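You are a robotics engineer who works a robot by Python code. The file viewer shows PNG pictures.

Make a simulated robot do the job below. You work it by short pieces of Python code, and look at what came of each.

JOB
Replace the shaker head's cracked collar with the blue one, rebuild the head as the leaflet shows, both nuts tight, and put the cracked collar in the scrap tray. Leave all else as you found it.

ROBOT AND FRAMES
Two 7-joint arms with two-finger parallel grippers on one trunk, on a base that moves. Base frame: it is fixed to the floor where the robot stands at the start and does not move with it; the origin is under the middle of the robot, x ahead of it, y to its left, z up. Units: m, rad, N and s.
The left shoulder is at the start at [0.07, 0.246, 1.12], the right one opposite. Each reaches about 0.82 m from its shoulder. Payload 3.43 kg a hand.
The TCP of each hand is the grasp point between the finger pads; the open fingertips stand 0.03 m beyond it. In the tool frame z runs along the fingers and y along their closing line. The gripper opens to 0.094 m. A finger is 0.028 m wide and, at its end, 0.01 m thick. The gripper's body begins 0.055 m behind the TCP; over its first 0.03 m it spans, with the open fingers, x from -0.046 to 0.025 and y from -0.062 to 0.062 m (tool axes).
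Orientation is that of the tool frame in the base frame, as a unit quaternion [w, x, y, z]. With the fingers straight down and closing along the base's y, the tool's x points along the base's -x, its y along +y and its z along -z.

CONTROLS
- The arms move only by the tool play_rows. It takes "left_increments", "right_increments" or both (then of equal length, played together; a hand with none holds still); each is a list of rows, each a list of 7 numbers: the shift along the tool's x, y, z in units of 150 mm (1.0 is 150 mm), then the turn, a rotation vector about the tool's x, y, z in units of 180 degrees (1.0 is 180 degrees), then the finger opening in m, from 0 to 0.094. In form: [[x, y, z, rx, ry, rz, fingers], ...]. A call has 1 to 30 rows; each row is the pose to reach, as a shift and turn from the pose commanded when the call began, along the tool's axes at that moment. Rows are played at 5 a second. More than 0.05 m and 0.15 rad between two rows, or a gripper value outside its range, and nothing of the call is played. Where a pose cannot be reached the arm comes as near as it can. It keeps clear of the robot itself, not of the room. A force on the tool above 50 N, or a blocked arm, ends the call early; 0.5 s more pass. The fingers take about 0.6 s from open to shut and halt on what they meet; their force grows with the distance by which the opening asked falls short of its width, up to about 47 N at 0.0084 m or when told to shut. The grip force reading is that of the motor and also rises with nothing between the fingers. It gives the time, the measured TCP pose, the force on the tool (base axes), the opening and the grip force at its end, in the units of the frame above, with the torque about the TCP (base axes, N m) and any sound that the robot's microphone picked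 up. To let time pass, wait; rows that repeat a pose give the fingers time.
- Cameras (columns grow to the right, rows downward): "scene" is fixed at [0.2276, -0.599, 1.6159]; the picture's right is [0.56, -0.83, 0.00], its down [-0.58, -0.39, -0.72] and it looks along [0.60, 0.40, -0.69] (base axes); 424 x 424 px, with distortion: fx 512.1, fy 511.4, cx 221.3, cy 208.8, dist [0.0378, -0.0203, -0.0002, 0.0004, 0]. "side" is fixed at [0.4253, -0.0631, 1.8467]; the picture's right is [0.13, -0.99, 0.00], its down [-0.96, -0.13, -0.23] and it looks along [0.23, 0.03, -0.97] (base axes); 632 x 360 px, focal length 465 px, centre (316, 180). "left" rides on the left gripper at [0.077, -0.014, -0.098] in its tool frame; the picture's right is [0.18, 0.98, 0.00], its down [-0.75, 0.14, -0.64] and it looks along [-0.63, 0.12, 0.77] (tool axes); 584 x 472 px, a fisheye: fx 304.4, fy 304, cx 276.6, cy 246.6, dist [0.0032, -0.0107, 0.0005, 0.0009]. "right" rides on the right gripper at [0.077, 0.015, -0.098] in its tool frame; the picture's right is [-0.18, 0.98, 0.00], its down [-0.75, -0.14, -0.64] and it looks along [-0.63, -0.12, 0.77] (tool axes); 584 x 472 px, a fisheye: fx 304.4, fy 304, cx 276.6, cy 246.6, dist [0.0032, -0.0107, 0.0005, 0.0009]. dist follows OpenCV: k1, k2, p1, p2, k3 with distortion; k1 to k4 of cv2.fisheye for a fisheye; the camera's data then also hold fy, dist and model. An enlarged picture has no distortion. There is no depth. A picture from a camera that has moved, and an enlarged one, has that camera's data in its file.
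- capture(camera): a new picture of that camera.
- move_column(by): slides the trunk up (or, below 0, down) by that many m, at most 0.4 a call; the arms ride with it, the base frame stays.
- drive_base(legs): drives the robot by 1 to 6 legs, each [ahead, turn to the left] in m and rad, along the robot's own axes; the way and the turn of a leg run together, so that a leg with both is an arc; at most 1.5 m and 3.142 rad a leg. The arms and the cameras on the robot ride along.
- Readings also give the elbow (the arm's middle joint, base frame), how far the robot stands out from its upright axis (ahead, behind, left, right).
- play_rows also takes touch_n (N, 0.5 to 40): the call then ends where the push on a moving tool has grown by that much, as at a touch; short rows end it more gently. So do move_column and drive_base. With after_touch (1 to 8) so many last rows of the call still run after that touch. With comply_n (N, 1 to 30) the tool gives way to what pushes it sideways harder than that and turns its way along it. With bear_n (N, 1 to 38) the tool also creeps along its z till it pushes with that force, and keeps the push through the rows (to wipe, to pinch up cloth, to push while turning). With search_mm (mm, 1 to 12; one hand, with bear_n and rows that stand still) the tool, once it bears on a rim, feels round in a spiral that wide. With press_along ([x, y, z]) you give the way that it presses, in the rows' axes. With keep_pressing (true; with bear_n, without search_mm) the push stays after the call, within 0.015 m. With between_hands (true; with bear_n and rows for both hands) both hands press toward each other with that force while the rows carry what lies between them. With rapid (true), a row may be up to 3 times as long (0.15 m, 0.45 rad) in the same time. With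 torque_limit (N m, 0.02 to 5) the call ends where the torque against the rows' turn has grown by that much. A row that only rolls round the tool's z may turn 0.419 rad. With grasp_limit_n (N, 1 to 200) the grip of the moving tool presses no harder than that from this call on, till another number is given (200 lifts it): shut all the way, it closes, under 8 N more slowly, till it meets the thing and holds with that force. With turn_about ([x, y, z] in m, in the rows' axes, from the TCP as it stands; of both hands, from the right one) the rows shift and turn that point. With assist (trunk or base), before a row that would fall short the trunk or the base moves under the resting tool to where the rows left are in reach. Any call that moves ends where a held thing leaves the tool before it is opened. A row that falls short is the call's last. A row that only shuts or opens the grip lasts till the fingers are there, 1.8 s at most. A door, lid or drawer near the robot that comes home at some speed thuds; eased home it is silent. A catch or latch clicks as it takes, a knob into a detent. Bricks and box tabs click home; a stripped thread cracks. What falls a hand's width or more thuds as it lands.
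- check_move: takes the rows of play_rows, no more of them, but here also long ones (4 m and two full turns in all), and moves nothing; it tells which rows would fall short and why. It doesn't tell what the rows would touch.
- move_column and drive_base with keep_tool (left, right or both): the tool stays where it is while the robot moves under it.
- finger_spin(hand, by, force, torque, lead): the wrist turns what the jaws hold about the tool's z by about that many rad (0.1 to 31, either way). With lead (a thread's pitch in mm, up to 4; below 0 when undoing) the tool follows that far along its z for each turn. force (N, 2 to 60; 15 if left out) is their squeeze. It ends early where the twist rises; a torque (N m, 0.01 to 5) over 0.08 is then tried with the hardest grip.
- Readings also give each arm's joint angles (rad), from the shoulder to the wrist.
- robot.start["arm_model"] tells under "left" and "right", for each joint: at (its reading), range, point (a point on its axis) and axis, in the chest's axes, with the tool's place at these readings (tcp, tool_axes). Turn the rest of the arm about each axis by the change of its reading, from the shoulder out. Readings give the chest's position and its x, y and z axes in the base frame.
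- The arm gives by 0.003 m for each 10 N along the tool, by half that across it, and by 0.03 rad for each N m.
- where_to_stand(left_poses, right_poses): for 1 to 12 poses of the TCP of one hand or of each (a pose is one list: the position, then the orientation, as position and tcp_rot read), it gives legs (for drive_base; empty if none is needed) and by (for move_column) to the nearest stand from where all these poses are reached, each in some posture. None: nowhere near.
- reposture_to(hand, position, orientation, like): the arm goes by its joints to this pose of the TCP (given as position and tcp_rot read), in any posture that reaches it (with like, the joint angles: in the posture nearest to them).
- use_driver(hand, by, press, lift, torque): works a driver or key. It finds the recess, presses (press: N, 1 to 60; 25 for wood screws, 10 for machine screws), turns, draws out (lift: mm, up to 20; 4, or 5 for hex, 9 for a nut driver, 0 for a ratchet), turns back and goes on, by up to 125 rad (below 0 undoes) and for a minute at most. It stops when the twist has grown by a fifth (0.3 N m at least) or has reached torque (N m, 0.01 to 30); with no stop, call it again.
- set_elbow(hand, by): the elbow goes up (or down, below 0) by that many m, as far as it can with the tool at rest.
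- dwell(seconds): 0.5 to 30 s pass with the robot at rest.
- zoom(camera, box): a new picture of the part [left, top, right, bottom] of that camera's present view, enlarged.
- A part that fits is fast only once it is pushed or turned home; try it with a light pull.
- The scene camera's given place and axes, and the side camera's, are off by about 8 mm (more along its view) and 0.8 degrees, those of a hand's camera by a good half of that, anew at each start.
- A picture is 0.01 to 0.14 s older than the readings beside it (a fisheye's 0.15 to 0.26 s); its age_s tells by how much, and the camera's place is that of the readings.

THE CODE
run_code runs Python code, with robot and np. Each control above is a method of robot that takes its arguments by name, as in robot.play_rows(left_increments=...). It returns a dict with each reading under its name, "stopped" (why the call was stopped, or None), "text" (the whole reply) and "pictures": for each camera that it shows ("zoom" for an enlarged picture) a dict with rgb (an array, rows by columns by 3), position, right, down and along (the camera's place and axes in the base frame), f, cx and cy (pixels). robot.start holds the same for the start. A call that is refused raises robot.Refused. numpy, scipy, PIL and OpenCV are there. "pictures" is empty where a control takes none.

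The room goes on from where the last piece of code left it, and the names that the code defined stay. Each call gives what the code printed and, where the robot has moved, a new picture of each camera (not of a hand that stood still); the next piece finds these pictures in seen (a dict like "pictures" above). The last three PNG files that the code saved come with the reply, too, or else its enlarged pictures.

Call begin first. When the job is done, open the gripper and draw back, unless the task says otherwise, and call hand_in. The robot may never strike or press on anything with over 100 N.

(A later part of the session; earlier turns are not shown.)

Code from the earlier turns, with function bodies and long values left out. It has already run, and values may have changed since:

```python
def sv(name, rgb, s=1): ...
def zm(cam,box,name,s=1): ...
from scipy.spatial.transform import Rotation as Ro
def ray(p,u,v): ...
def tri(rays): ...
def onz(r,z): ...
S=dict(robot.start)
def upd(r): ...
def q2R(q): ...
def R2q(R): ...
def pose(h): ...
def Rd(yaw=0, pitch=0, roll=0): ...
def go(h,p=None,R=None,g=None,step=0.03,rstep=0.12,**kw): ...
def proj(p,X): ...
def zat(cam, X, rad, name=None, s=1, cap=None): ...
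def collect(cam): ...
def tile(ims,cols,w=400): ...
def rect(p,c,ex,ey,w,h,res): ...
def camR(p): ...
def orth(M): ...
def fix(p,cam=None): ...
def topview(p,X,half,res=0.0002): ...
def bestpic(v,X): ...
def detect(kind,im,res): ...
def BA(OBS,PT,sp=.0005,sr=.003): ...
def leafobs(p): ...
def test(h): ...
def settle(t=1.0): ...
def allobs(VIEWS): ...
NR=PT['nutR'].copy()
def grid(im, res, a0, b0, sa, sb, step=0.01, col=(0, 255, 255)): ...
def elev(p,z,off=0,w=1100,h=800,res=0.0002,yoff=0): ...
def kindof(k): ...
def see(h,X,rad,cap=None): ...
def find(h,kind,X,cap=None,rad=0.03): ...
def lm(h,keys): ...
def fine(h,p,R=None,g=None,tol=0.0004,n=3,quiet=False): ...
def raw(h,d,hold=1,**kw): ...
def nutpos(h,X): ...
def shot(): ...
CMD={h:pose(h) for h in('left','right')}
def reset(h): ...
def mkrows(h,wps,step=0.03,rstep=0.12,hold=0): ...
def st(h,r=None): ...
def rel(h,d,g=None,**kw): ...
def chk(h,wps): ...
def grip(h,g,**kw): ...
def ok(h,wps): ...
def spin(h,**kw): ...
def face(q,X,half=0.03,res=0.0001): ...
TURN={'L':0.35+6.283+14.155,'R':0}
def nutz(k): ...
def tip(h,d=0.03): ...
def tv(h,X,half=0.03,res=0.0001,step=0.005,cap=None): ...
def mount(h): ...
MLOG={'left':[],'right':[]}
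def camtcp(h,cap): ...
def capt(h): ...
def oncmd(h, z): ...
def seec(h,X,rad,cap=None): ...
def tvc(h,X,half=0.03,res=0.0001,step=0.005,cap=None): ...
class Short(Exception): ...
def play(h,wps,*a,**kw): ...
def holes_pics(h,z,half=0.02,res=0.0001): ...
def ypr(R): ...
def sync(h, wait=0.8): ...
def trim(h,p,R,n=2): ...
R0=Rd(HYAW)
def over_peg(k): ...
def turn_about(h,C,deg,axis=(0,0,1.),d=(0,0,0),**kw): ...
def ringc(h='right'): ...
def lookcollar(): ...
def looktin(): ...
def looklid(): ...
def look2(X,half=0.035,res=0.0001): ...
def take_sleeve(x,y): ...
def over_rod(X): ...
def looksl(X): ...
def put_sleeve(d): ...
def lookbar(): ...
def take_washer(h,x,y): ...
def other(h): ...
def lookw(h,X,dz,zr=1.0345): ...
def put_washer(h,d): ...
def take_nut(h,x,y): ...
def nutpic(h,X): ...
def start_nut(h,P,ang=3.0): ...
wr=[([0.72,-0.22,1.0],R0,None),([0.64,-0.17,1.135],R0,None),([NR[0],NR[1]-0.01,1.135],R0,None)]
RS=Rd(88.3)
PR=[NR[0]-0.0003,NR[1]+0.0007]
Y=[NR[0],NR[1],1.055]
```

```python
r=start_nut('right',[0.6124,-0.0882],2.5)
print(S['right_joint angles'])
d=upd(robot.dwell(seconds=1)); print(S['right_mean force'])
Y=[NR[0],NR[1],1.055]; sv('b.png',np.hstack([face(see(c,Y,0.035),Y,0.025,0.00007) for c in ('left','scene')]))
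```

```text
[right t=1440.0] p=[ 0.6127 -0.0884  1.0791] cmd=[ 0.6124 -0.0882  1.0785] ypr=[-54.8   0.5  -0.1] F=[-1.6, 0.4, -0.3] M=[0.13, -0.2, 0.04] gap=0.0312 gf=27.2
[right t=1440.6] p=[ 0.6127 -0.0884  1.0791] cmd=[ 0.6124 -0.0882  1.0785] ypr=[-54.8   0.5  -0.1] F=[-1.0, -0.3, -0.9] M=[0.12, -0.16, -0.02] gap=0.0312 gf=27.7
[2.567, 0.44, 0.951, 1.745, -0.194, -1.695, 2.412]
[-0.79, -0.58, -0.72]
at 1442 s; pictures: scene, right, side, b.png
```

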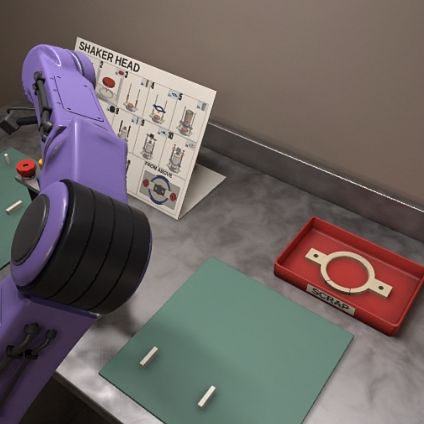

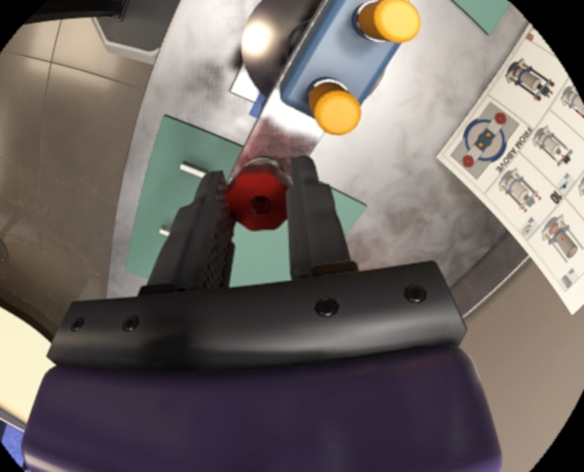

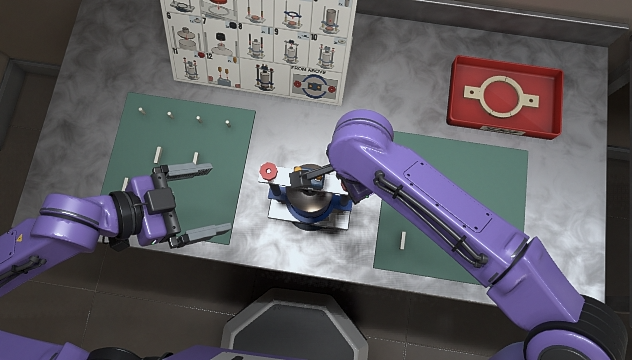

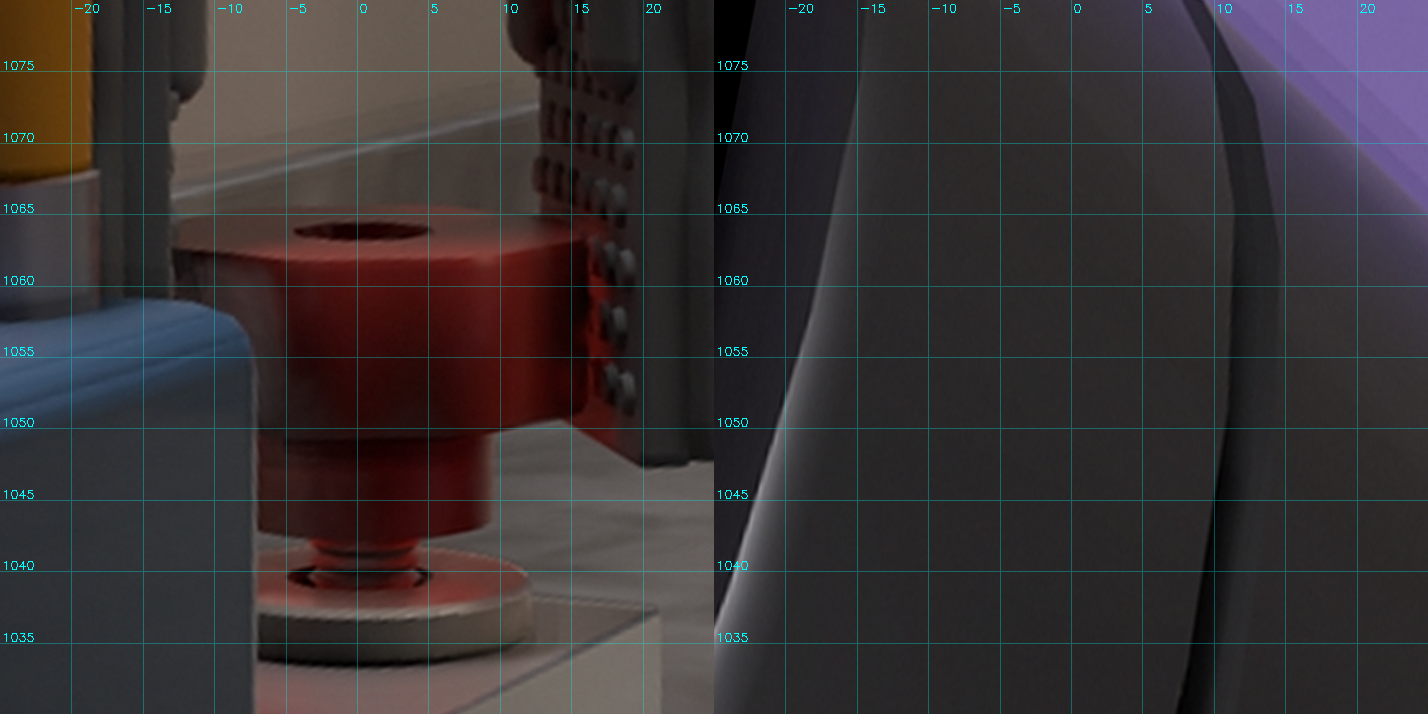

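```python
p,R=CMD['right']
go('right',p+[0,0,0.0015],R,step=0.0005,gain=0)
upd(robot.dwell(seconds=1)); print('pull',S['right_mean force'])
go('right',p,R,gain=0)
grip('right',0.04)
go('right',[p[0],p[1],1.0775],Rd(40),gain=0); settle(0.8)
sv('a.png',tvc('right',[NR[0],NR[1],1.063],0.025))
nutpic('right',NR)
```

```text
[right t=1442.3] p=[ 0.6127 -0.0884  1.0791] cmd=[ 0.6124 -0.0882  1.08  ] ypr=[-54.8   0.5  -0.1] F=[-1.3, -0.6, -3.1] M=[0.1, -0.13, -0.06] gap=0.0312 gf=28.2
pull [-1.87, -0.5, -3.3]
[right t=1443.7] p=[ 0.6127 -0.0883  1.0791] cmd=[ 0.6124 -0.0882  1.0785] ypr=[-54.8   0.5  -0.3] F=[-1.4, -1.4, -2.2] M=[0.11, -0.16, 0.0] gap=0.0312 gf=27.8
[right t=1444.8] p=[ 0.6124 -0.0887  1.0762] cmd=[ 0.6124 -0.0882  1.0785] ypr=[-55.4   0.5  -0.3] F=[0.7, -0.6, 0.1] M=[-0.03, -0.03, -0.05] gap=0.0399 gf=0.0
[right t=1448.1] p=[ 0.613  -0.0885  1.0768] cmd=[ 0.6124 -0.0882  1.0775] ypr=[39.6  0.3  0.1] F=[-0.4, 0.0, 0.8] M=[0.01, 0.0, -0.05] gap=0.0399 gf=0.0
at 1449 s; pictures: scene, right, side, a.png, b.png
```

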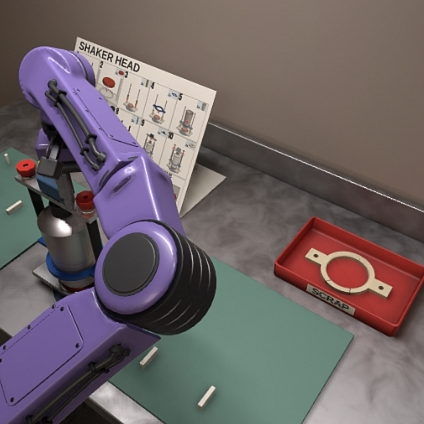

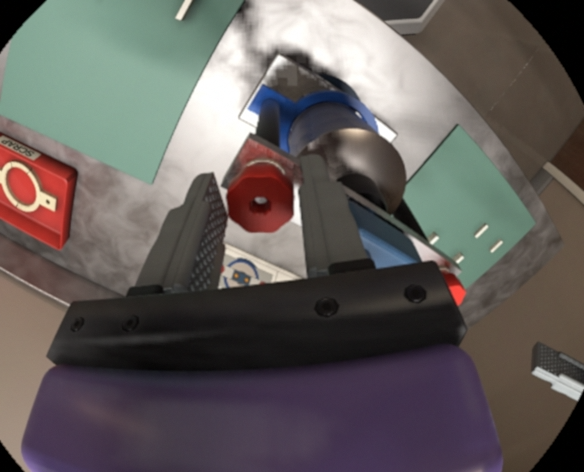

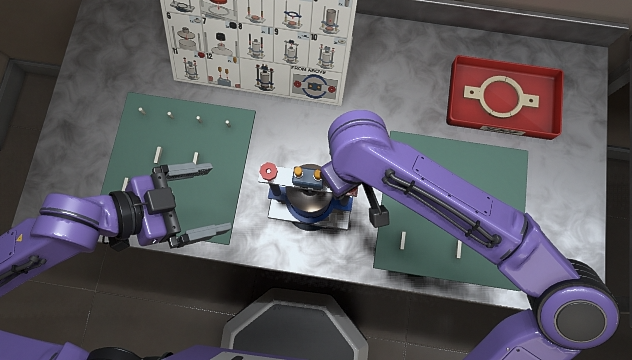

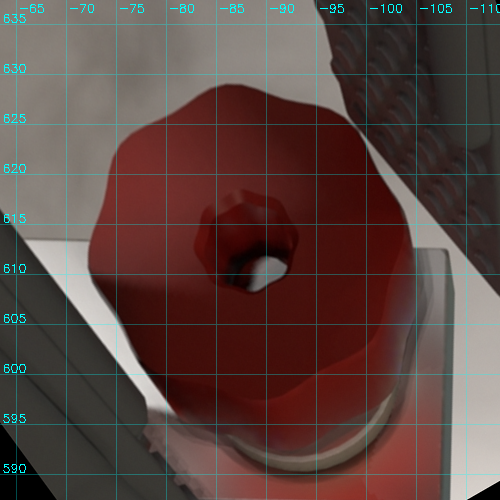

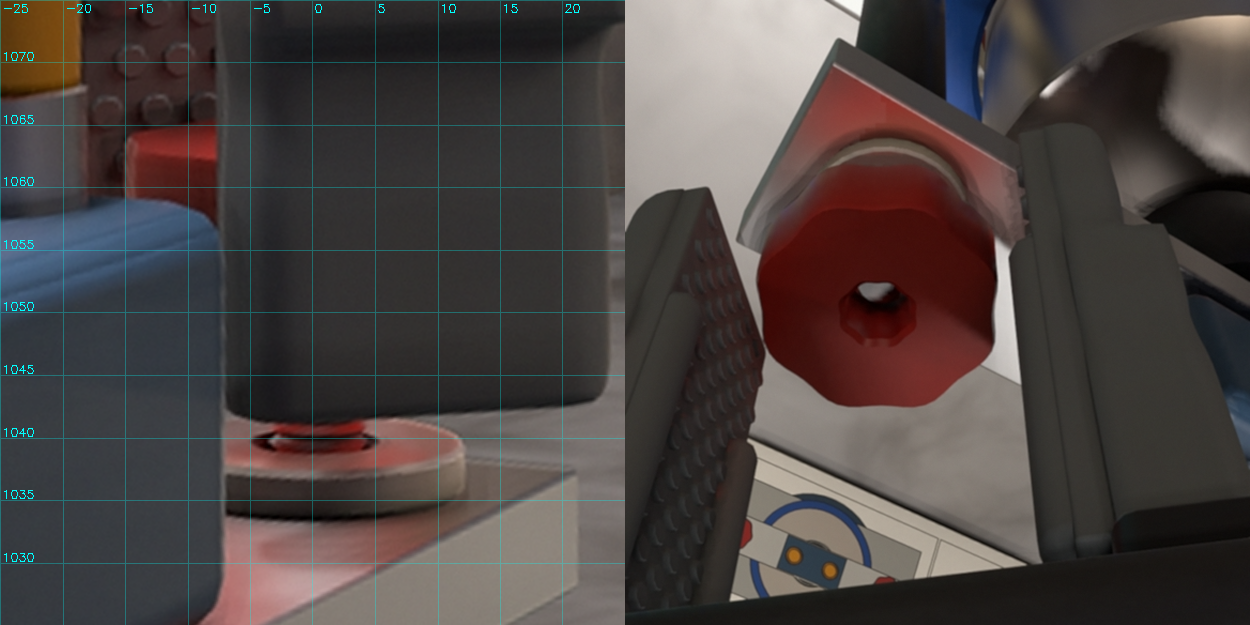

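```python
go('right',[0.6129,-0.0882,1.0775],Rd(40),gain=0); settle(0.5)
r=spin('right',by=14,force=12,torque=0.08,lead=1.25); print(S['right_joint angles'])
settle(0.8); nutpic('right',NR)
```

```text
[right t=1449.2] p=[ 0.6129 -0.0884  1.0768] cmd=[ 0.6129 -0.0882  1.0775] ypr=[39.6  0.5  0. ] F=[0.3, 0.1, 0.5] M=[0.01, 0.04, 0.0] gap=0.0399 gf=0.1
[right t=1514.2] p=[ 0.6143 -0.0878  1.0719] cmd=[ 0.6143 -0.0878  1.0719] ypr=[-127.     0.1   -0.4] F=[0.3, -0.9, -0.3] M=[0.02, 0.0, -0.05] gap=0.0484 gf=0.1
   > fingers rolled: 11.17
   > strokes: 9
[2.957, -0.07, 0.394, 1.749, 0.403, -1.415, 3.023]
at 1515 s; pictures: scene, right, side, b.png
```

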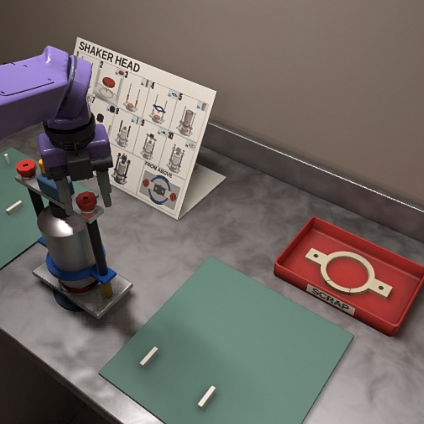

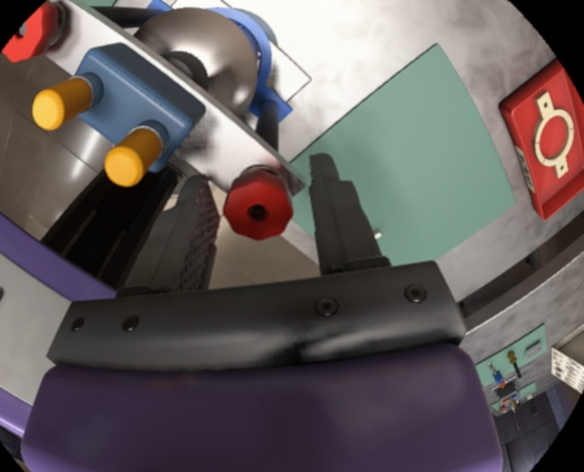

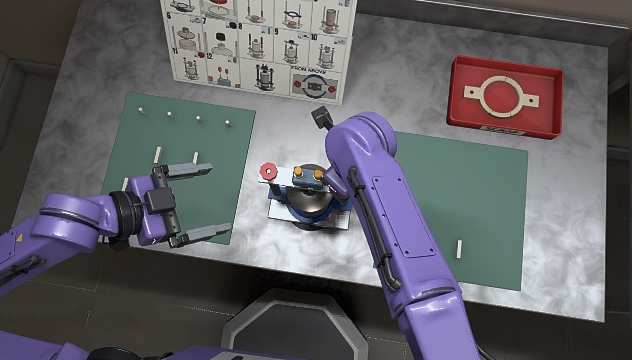

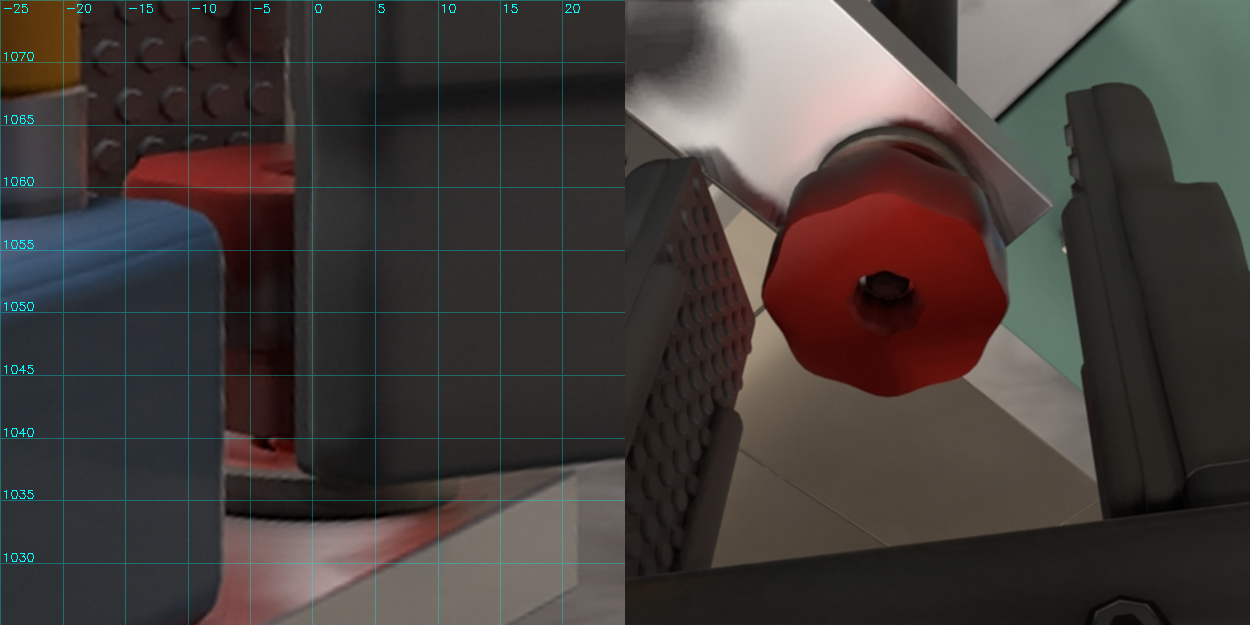

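```python
grip('right',0.044)
go('right',[0.613,-0.0882,1.0765],Rd(-45),gain=0)
go('right',[0.613,-0.0882,1.0765],Rd(60),gain=0)
trim('right',[0.613,-0.0882,1.0765],Rd(60),1)
sv('a.png',tvc('right',[NR[0],NR[1],1.0608],0.025))
print(S['right_joint angles'])
```

```text
[right t=1516.3] p=[ 0.6145 -0.0877  1.0717] cmd=[ 0.6143 -0.0878  1.0719] ypr=[-127.     0.1   -0.4] F=[0.2, 0.3, -0.4] M=[-0.04, 0.0, 0.0] gap=0.044 gf=0.0
[right t=1519.1] p=[ 0.6117 -0.0874  1.0772] cmd=[ 0.613  -0.0882  1.0765] ypr=[-45.    0.1  -0. ] F=[0.4, -0.4, 0.2] M=[0.03, 0.01, 0.01] gap=0.044 gf=0.1
[right t=1522.8] p=[ 0.6118 -0.0872  1.0775] cmd=[ 0.613  -0.0882  1.0765] ypr=[60.  -0.1  0.1] F=[-0.7, 1.0, -0.3] M=[0.01, -0.02, -0.01] gap=0.044 gf=0.0
  trim right cam [ 0.6131 -0.0886  1.0764] [59.88  0.02 -0.02] read [ 0.6127 -0.0883  1.0777] [60.   -0.06  0.1 ]
[2.435, 0.51, 1.112, 1.751, -0.279, -1.806, 0.552]
at 1525 s; pictures: scene, right, side, a.png
```

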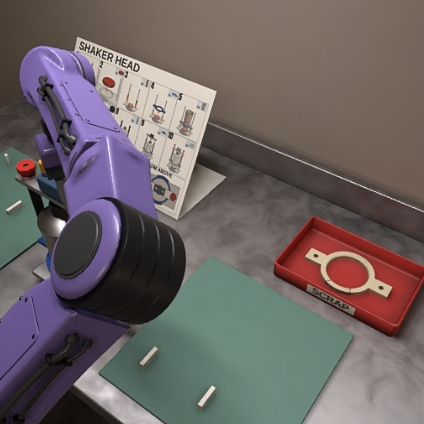

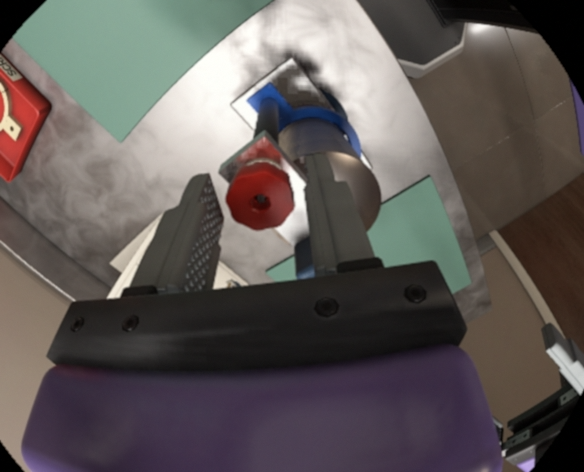

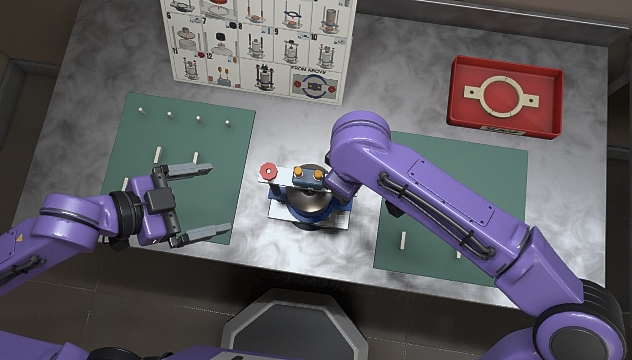

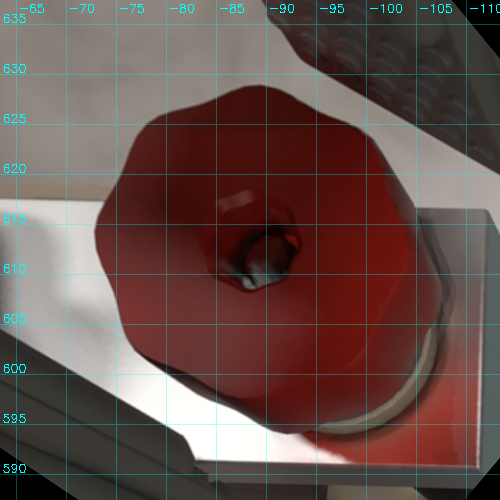

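```python
r=spin('right',by=13,force=12,torque=0.08,lead=1.25); print(S['right_joint angles'])
settle(0.8); nutpic('right',NR)
```

```text
[right t=1590.0] p=[ 0.6118 -0.0879  1.0719] cmd=[ 0.6118 -0.0879  1.0719] ypr=[-119.1    0.5   -0.4] F=[-0.4, 0.1, -1.1] M=[-0.01, 0.0, 0.02] gap=0.0485 gf=0.0
   > fingers rolled: 9.704
   > strokes: 10
[2.96, -0.051, 0.407, 1.765, 0.382, -1.407, 2.896]
at 1591 s; pictures: scene, right, side, b.png
```

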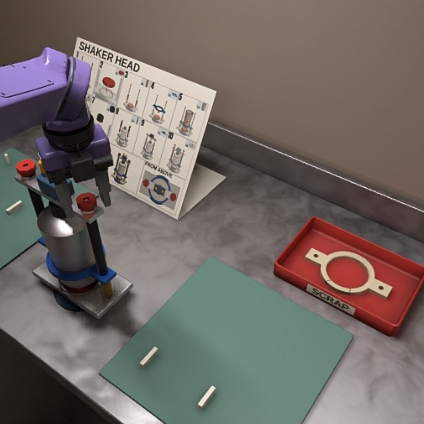

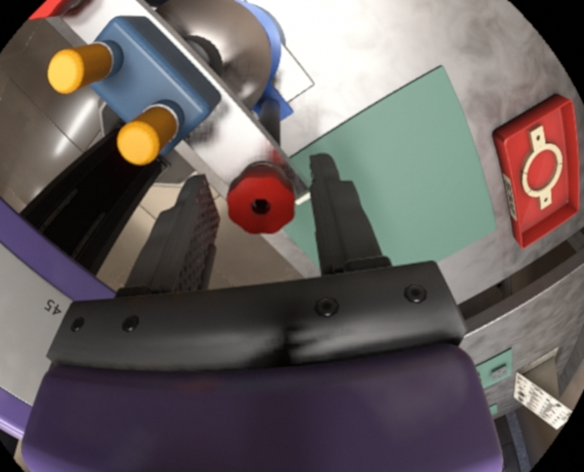

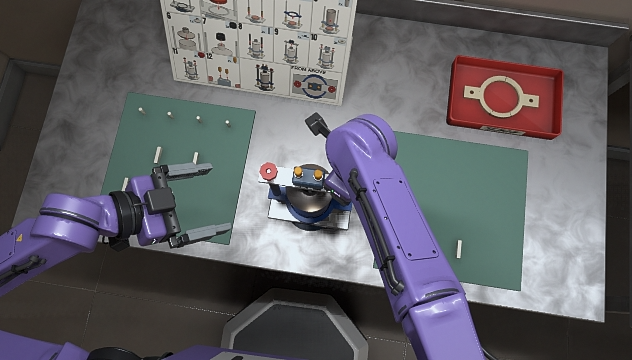

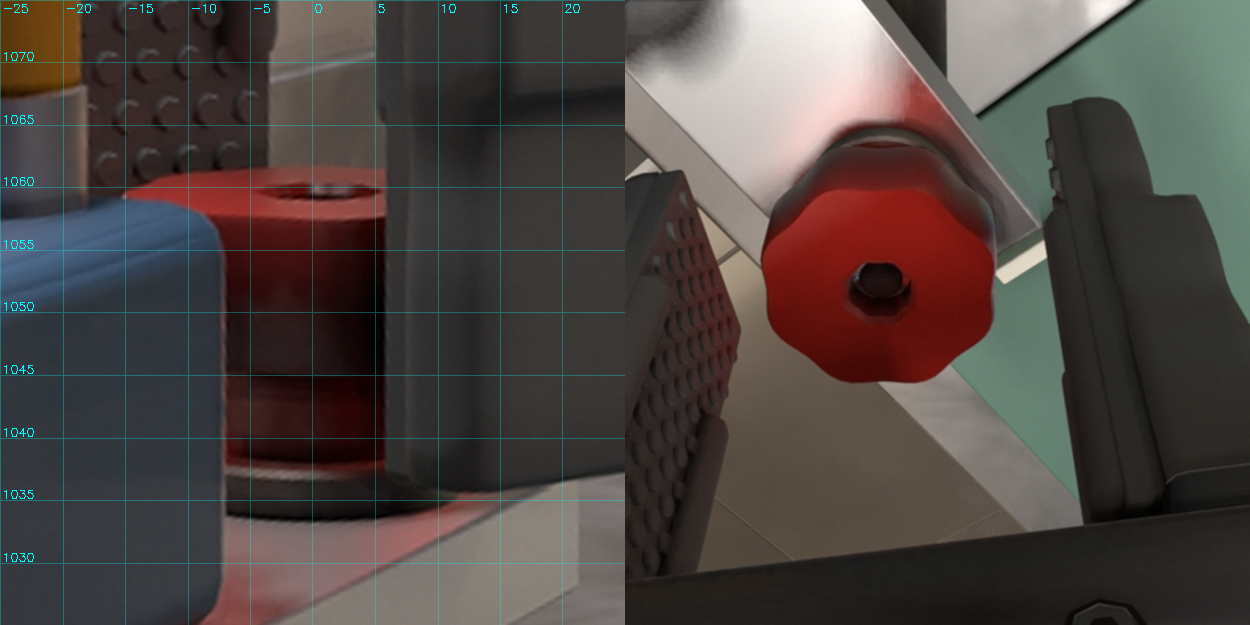

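```python
grip('right',0.044)
go('right',[0.613,-0.0882,1.0745],Rd(-45),gain=0)
go('right',[0.613,-0.0882,1.074],Rd(61),gain=0)
trim('right',[0.613,-0.0882,1.074],Rd(61),1)
sv('a.png',tvc('right',[NR[0],NR[1],1.0586],0.025))
print(S['right_joint angles'])
```

```text
[right t=1592.0] p=[ 0.6119 -0.0875  1.0724] cmd=[ 0.6118 -0.0879  1.0719] ypr=[-119.1    0.5   -0.4] F=[-1.0, -0.3, 0.9] M=[-0.01, 0.05, -0.02] gap=0.0437 gf=0.0
[right t=1594.7] p=[ 0.6139 -0.0894  1.0751] cmd=[ 0.613  -0.0882  1.0745] ypr=[-44.7  -0.1  -0.2] F=[0.0, 0.3, 0.7] M=[0.02, 0.04, -0.01] gap=0.0437 gf=0.1
[right t=1598.4] p=[ 0.6139 -0.0879  1.0743] cmd=[ 0.613  -0.0882  1.074 ] ypr=[61.1  0.  -0.3] F=[-0.7, 0.1, -0.3] M=[0.0, -0.01, -0.05] gap=0.0437 gf=0.0
  trim right cam [ 0.6117 -0.0883  1.0731] [60.96  0.    0.25] read [ 0.6119 -0.0883  1.0735] [60.92 -0.17  0.3 ]
[2.424, 0.515, 1.117, 1.754, -0.288, -1.805, 0.538]
at 1601 s; pictures: scene, right, side, a.png
```

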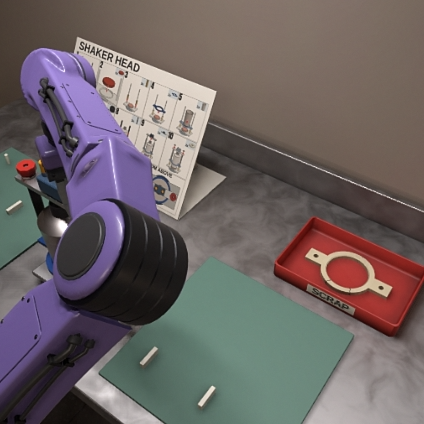

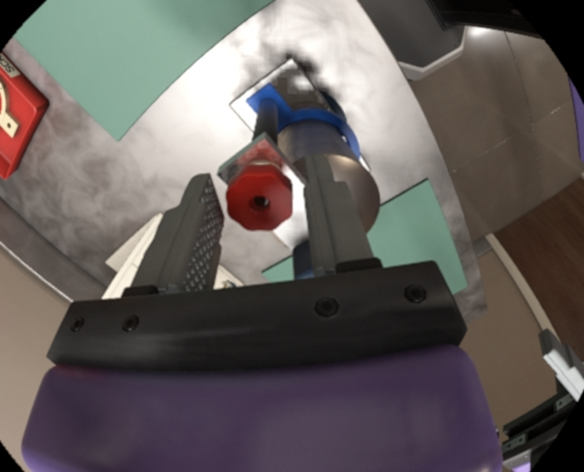

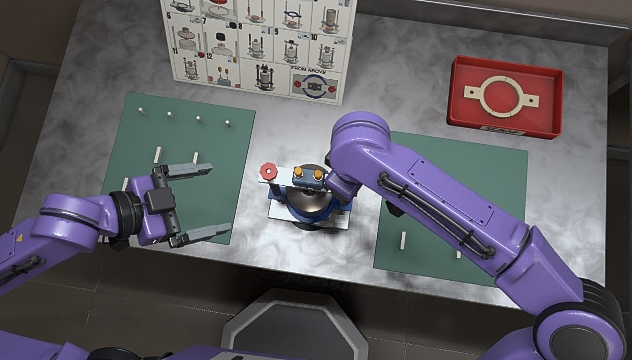

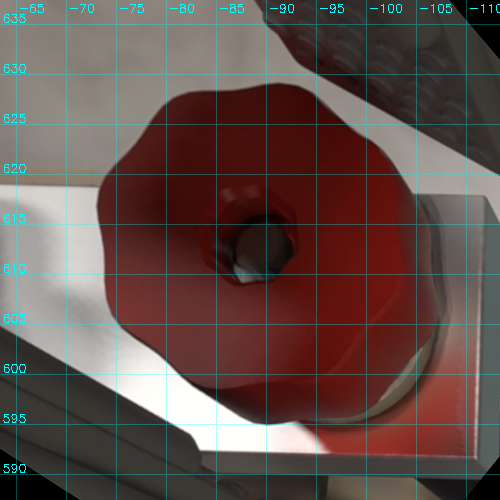

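```python
def mz(h,n=4):
    v=[]
    for i in range(n):
        upd(robot.dwell(seconds=0.5)); v.append(S[h+'_moment'])
    return np.mean(v,0)
def tighten(h,target,step=0.08,maxang=2.0):
    tot=0
    while tot<maxang:
        p,R=CMD[h]
        r=go(h,p-[0,0,step/2/np.pi*0.00125],R*Ro.from_rotvec([0,0,step]),gain=0,quiet=True,rstep=0.04); tot+=step
        m=mz(h,2); print(round(tot,2),'yaw',ypr(pose(h)[1])[0],'M',m.round(3),'F',S[h+'_mean force'],'gap',S[h+'_finger_gap'],[l for l in r['text'].split('\n') if 'sound' in l or 'hear' in l])
        if abs(m[2])>=target: break
    return tot
go('right',[0.6137,-0.0885,1.074],Rd(52),gain=0); settle(0.5)
grip('right',0.0)
print(mz('right',3))
tighten('right',0.2,0.1,1.6)
```

```text
[right t=1601.4] p=[ 0.6117 -0.0889  1.0735] cmd=[ 0.6137 -0.0885  1.074 ] ypr=[52.1  0.   0.3] F=[0.5, 0.3, -0.6] M=[-0.01, 0.01, -0.01] gap=0.0437 gf=0.1
[right t=1603.1] p=[ 0.6114 -0.0885  1.0732] cmd=[ 0.6137 -0.0885  1.074 ] ypr=[52.1  0.1  0.4] F=[-2.4, -0.1, 0.4] M=[0.04, 0.06, 0.05] gap=0.0303 gf=47.1
[0.04   0.0433 0.0033]
0.1 yaw 46.67 M [0.255 0.15  0.075] F [-1.52, 1.56, -0.26] gap 0.0303 []
0.2 yaw 40.86 M [ 0.05  -0.015  0.02 ] F [-1.93, 2.01, 0.02] gap 0.0303 []
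0.3 yaw 35.17 M [0.215 0.16  0.055] F [-1.42, 1.5, 0.17] gap 0.0303 []
0.4 yaw 29.55 M [0.04 0.06 0.01] F [-2.0, 2.33, -0.21] gap 0.0303 []
0.5 yaw 23.9 M [ 0.04  -0.015  0.025] F [-2.39, 2.36, -0.31] gap 0.0303 []
0.6 yaw 17.95 M [-0.025  0.005  0.04 ] F [-0.15, 0.08, 0.25] gap 0.0303 []
0.7 yaw 12.4 M [-0.01   0.005  0.05 ] F [-1.85, 2.1, 0.33] gap 0.0303 []
0.8 yaw 6.42 M [0.01  0.005 0.065] F [-2.2, 1.66, -0.02] gap 0.0303 []
0.9 yaw 0.8 M [ 0.025 -0.02   0.05 ] F [-1.93, 1.93, 0.23] gap 0.0303 []
1.0 yaw -5.04 M [0.035 0.1   0.05 ] F [-1.81, 1.99, -0.02] gap 0.0303 []
1.1 yaw -10.67 M [ 0.025 -0.01   0.07 ] F [-2.16, 1.78, 0.0] gap 0.0303 []
1.2 yaw -16.55 M [0.205 0.075 0.075] F [-1.74, 1.57, -0.08] gap 0.0303 []
1.3 yaw -22.01 M [0.025 0.015 0.08 ] F [-1.97, 2.29, 0.1] gap 0.0303 []
1.4 yaw -28.02 M [0.03  0.015 0.08 ] F [-1.76, 1.97, 0.17] gap 0.0303 []
1.5 yaw -33.61 M [0.205 0.06  0.1  ] F [-1.97, 2.03, 0.03] gap 0.0303 []
1.6 yaw -39.41 M [ 0.175 -0.23   0.085] F [-3.03, 1.73, 0.06] gap 0.0303 []
at 1637 s; pictures: scene, right, side
```

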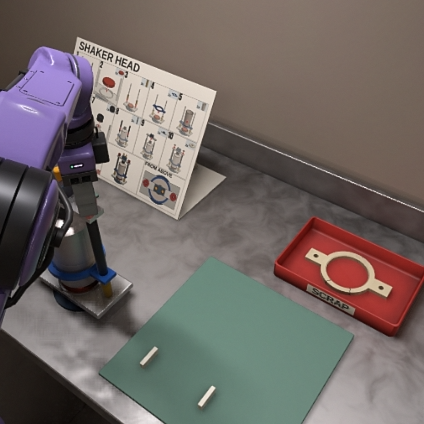

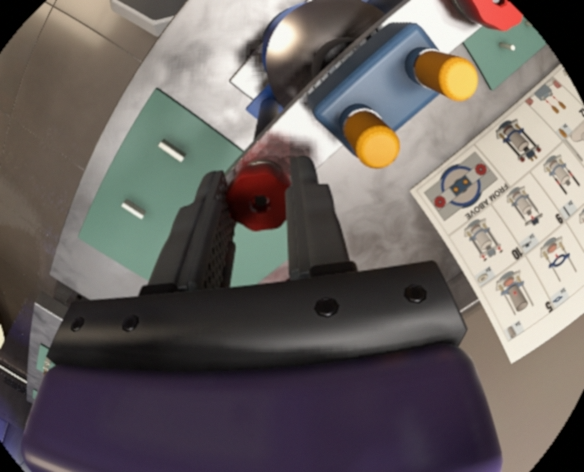

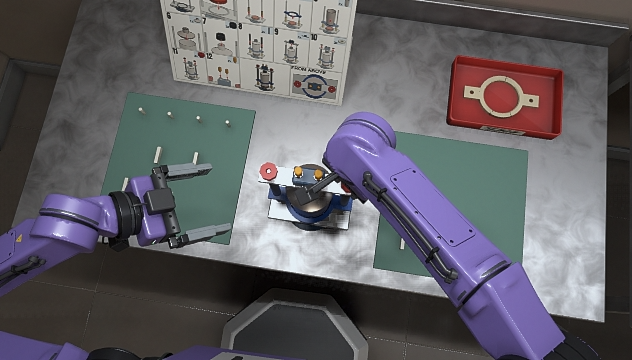

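```python
def regrip(h,back,P,z=None):
    grip(h,0.042)
    p,R=CMD[h]; y=ypr(R)[0]
    z=p[2] if z is None else z
    go(h,[P[0],P[1],z],Rd(y+back),gain=0,quiet=True); trim(h,[P[0],P[1],z],Rd(y+back),1)
    grip(h,0.0)
regrip('right',90,[0.6125,-0.0882],1.074)
print(mz('right',3))
tighten('right',0.25,0.1,1.6)
```

```text
[right t=1637.8] p=[ 0.6142 -0.0883  1.0734] cmd=[ 0.6137 -0.0885  1.0737] ypr=[-39.5   0.4  -0.3] F=[0.1, 0.4, 0.4] M=[-0.01, 0.02, -0.01] gap=0.0422 gf=0.1
  trim right cam [ 0.6125 -0.0882  1.0734] [50.2   0.21  0.06] read [ 0.6108 -0.0888  1.0734] [50.31  0.06  0.15]
[right t=1644.7] p=[ 0.6123 -0.0882  1.0741] cmd=[ 0.6125 -0.0882  1.074 ] ypr=[50.6  0.1  0.2] F=[2.4, -1.0, 1.6] M=[0.01, 0.01, 0.0] gap=0.0303 gf=47.1
[ 0.0033 -0.0033  0.01  ]
0.1 yaw 44.77 M [0.005 0.035 0.105] F [2.66, -1.15, 0.52] gap 0.0303 []
0.2 yaw 39.15 M [ 0.    -0.015  0.08 ] F [1.64, -2.18, 0.57] gap 0.0303 []
0.3 yaw 33.46 M [-0.055  0.035  0.085] F [1.68, -2.4, 0.71] gap 0.0303 []
0.4 yaw 27.66 M [0.075 0.025 0.1  ] F [3.52, -1.39, 0.58] gap 0.0303 []
0.5 yaw 22.01 M [-0.02  0.    0.1 ] F [3.24, -0.95, 0.44] gap 0.0303 []
0.6 yaw 16.32 M [ 0.055 -0.01   0.105] F [3.18, -1.44, 0.73] gap 0.0303 []
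0.7 yaw 10.67 M [ 0.05  -0.165  0.105] F [2.15, -1.86, -0.14] gap 0.0303 []
0.8 yaw 4.7 M [-0.035 -0.03   0.105] F [1.26, -2.42, 0.91] gap 0.0303 []
0.9 yaw -0.8 M [-0.11  -0.015  0.075] F [1.62, -2.87, 0.98] gap 0.0302 []
1.0 yaw -6.65 M [-0.125  0.035  0.125] F [3.08, -1.11, 0.28] gap 0.0302 []
1.1 yaw -12.4 M [-0.09   0.01   0.105] F [3.09, -1.29, 0.45] gap 0.0302 []
1.2 yaw -17.94 M [-0.31  -0.055  0.125] F [2.62, -0.48, 1.01] gap 0.0302 []
1.3 yaw -23.79 M [-0.055  0.005  0.145] F [3.05, -0.92, 0.0] gap 0.0302 []
1.4 yaw -29.43 M [-0.215  0.185  0.145] F [1.68, -2.04, -0.26] gap 0.0302 []
1.5 yaw -35.28 M [-0.195  0.175  0.17 ] F [3.84, -0.65, -0.15] gap 0.0302 []
1.6 yaw -40.86 M [-0.09   0.18   0.155] F [3.58, -0.57, -0.15] gap 0.0302 []
at 1678 s; pictures: scene, side
```

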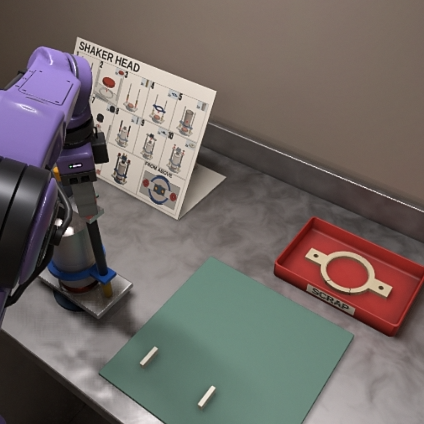

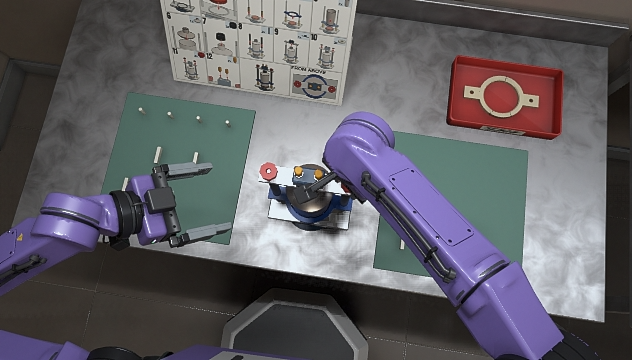

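```python
grip('right',0.042)
go('right',[0.6125,-0.0882,1.074],Rd(-40.9+135),gain=0); settle(0.8)
Y=[NR[0],NR[1],1.045]
sv('b.png',np.hstack([face(see(c,Y,0.035),Y,0.025,0.00007) for c in ('left','scene')]))
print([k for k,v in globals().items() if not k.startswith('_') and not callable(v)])
import os,glob
print(sorted(glob.glob('*.png')))
```

```text
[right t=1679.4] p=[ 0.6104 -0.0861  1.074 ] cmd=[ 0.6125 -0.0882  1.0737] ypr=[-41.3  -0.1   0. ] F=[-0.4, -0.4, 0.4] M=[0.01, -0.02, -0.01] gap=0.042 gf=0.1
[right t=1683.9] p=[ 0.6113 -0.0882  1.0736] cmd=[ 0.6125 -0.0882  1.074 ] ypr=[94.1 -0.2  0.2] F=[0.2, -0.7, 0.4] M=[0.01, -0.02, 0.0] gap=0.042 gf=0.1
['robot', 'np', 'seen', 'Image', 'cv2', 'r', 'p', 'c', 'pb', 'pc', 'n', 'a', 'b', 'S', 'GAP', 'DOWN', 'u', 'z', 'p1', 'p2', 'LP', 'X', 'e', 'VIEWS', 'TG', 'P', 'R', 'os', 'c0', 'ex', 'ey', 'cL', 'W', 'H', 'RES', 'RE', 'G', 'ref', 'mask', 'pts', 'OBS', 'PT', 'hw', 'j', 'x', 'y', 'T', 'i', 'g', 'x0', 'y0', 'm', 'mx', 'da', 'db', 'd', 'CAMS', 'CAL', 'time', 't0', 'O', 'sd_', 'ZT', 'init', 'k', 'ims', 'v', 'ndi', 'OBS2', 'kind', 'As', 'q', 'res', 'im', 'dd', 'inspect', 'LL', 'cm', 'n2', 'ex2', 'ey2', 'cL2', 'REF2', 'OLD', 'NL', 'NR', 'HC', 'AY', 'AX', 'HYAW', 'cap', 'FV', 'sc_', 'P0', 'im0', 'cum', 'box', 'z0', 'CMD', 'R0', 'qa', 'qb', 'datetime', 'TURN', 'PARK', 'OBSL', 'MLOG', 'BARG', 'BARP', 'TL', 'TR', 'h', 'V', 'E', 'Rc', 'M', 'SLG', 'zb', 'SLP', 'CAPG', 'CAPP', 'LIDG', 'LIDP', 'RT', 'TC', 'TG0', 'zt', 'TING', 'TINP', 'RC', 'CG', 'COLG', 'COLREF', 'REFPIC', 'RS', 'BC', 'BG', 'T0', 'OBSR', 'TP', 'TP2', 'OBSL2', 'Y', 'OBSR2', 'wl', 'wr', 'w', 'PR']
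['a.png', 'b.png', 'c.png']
at 1685 s; pictures: scene, right, side, b.png
```

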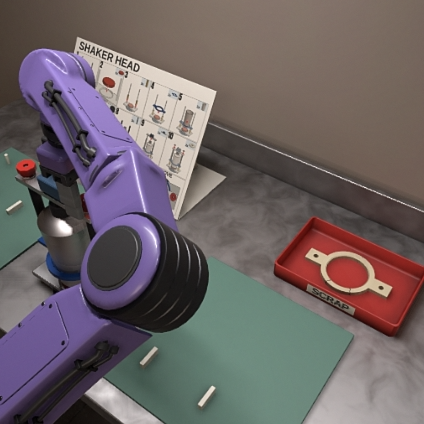

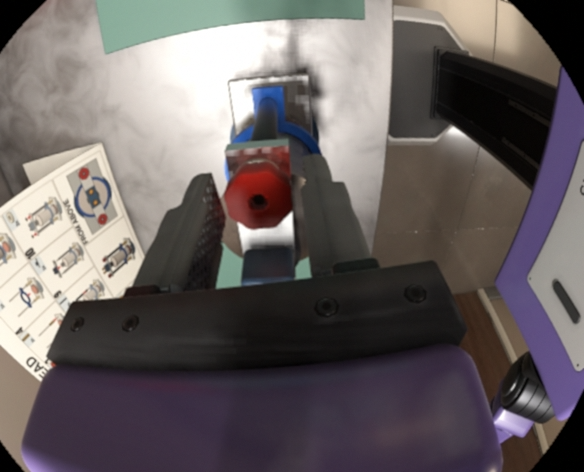

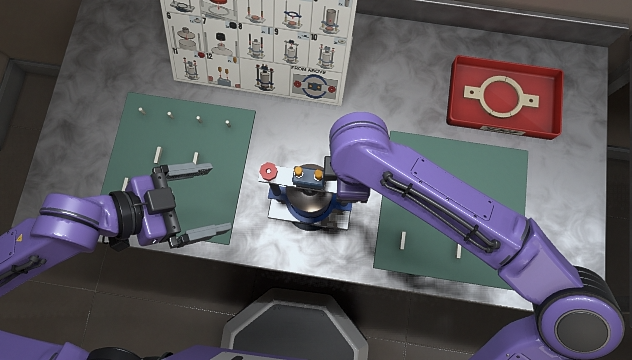

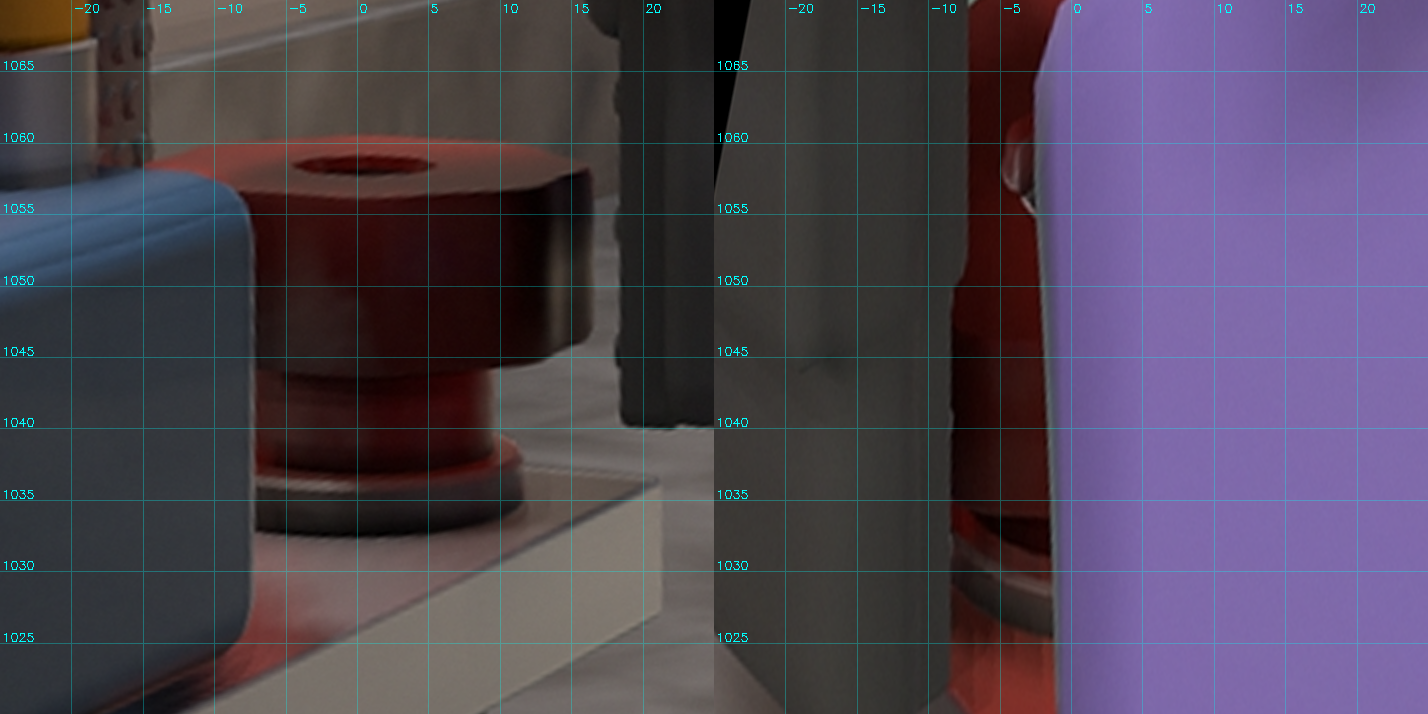

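```python
print(TURN); print(type(MLOG),len(MLOG))
try:
    for m in MLOG: print(m)
except Exception as e: print(e)
```

```text
{'L': 25.326, 'R': 26.879}
<class 'dict'> 2
left
right
at 1685 s; pictures: none, as the robot has not moved
```

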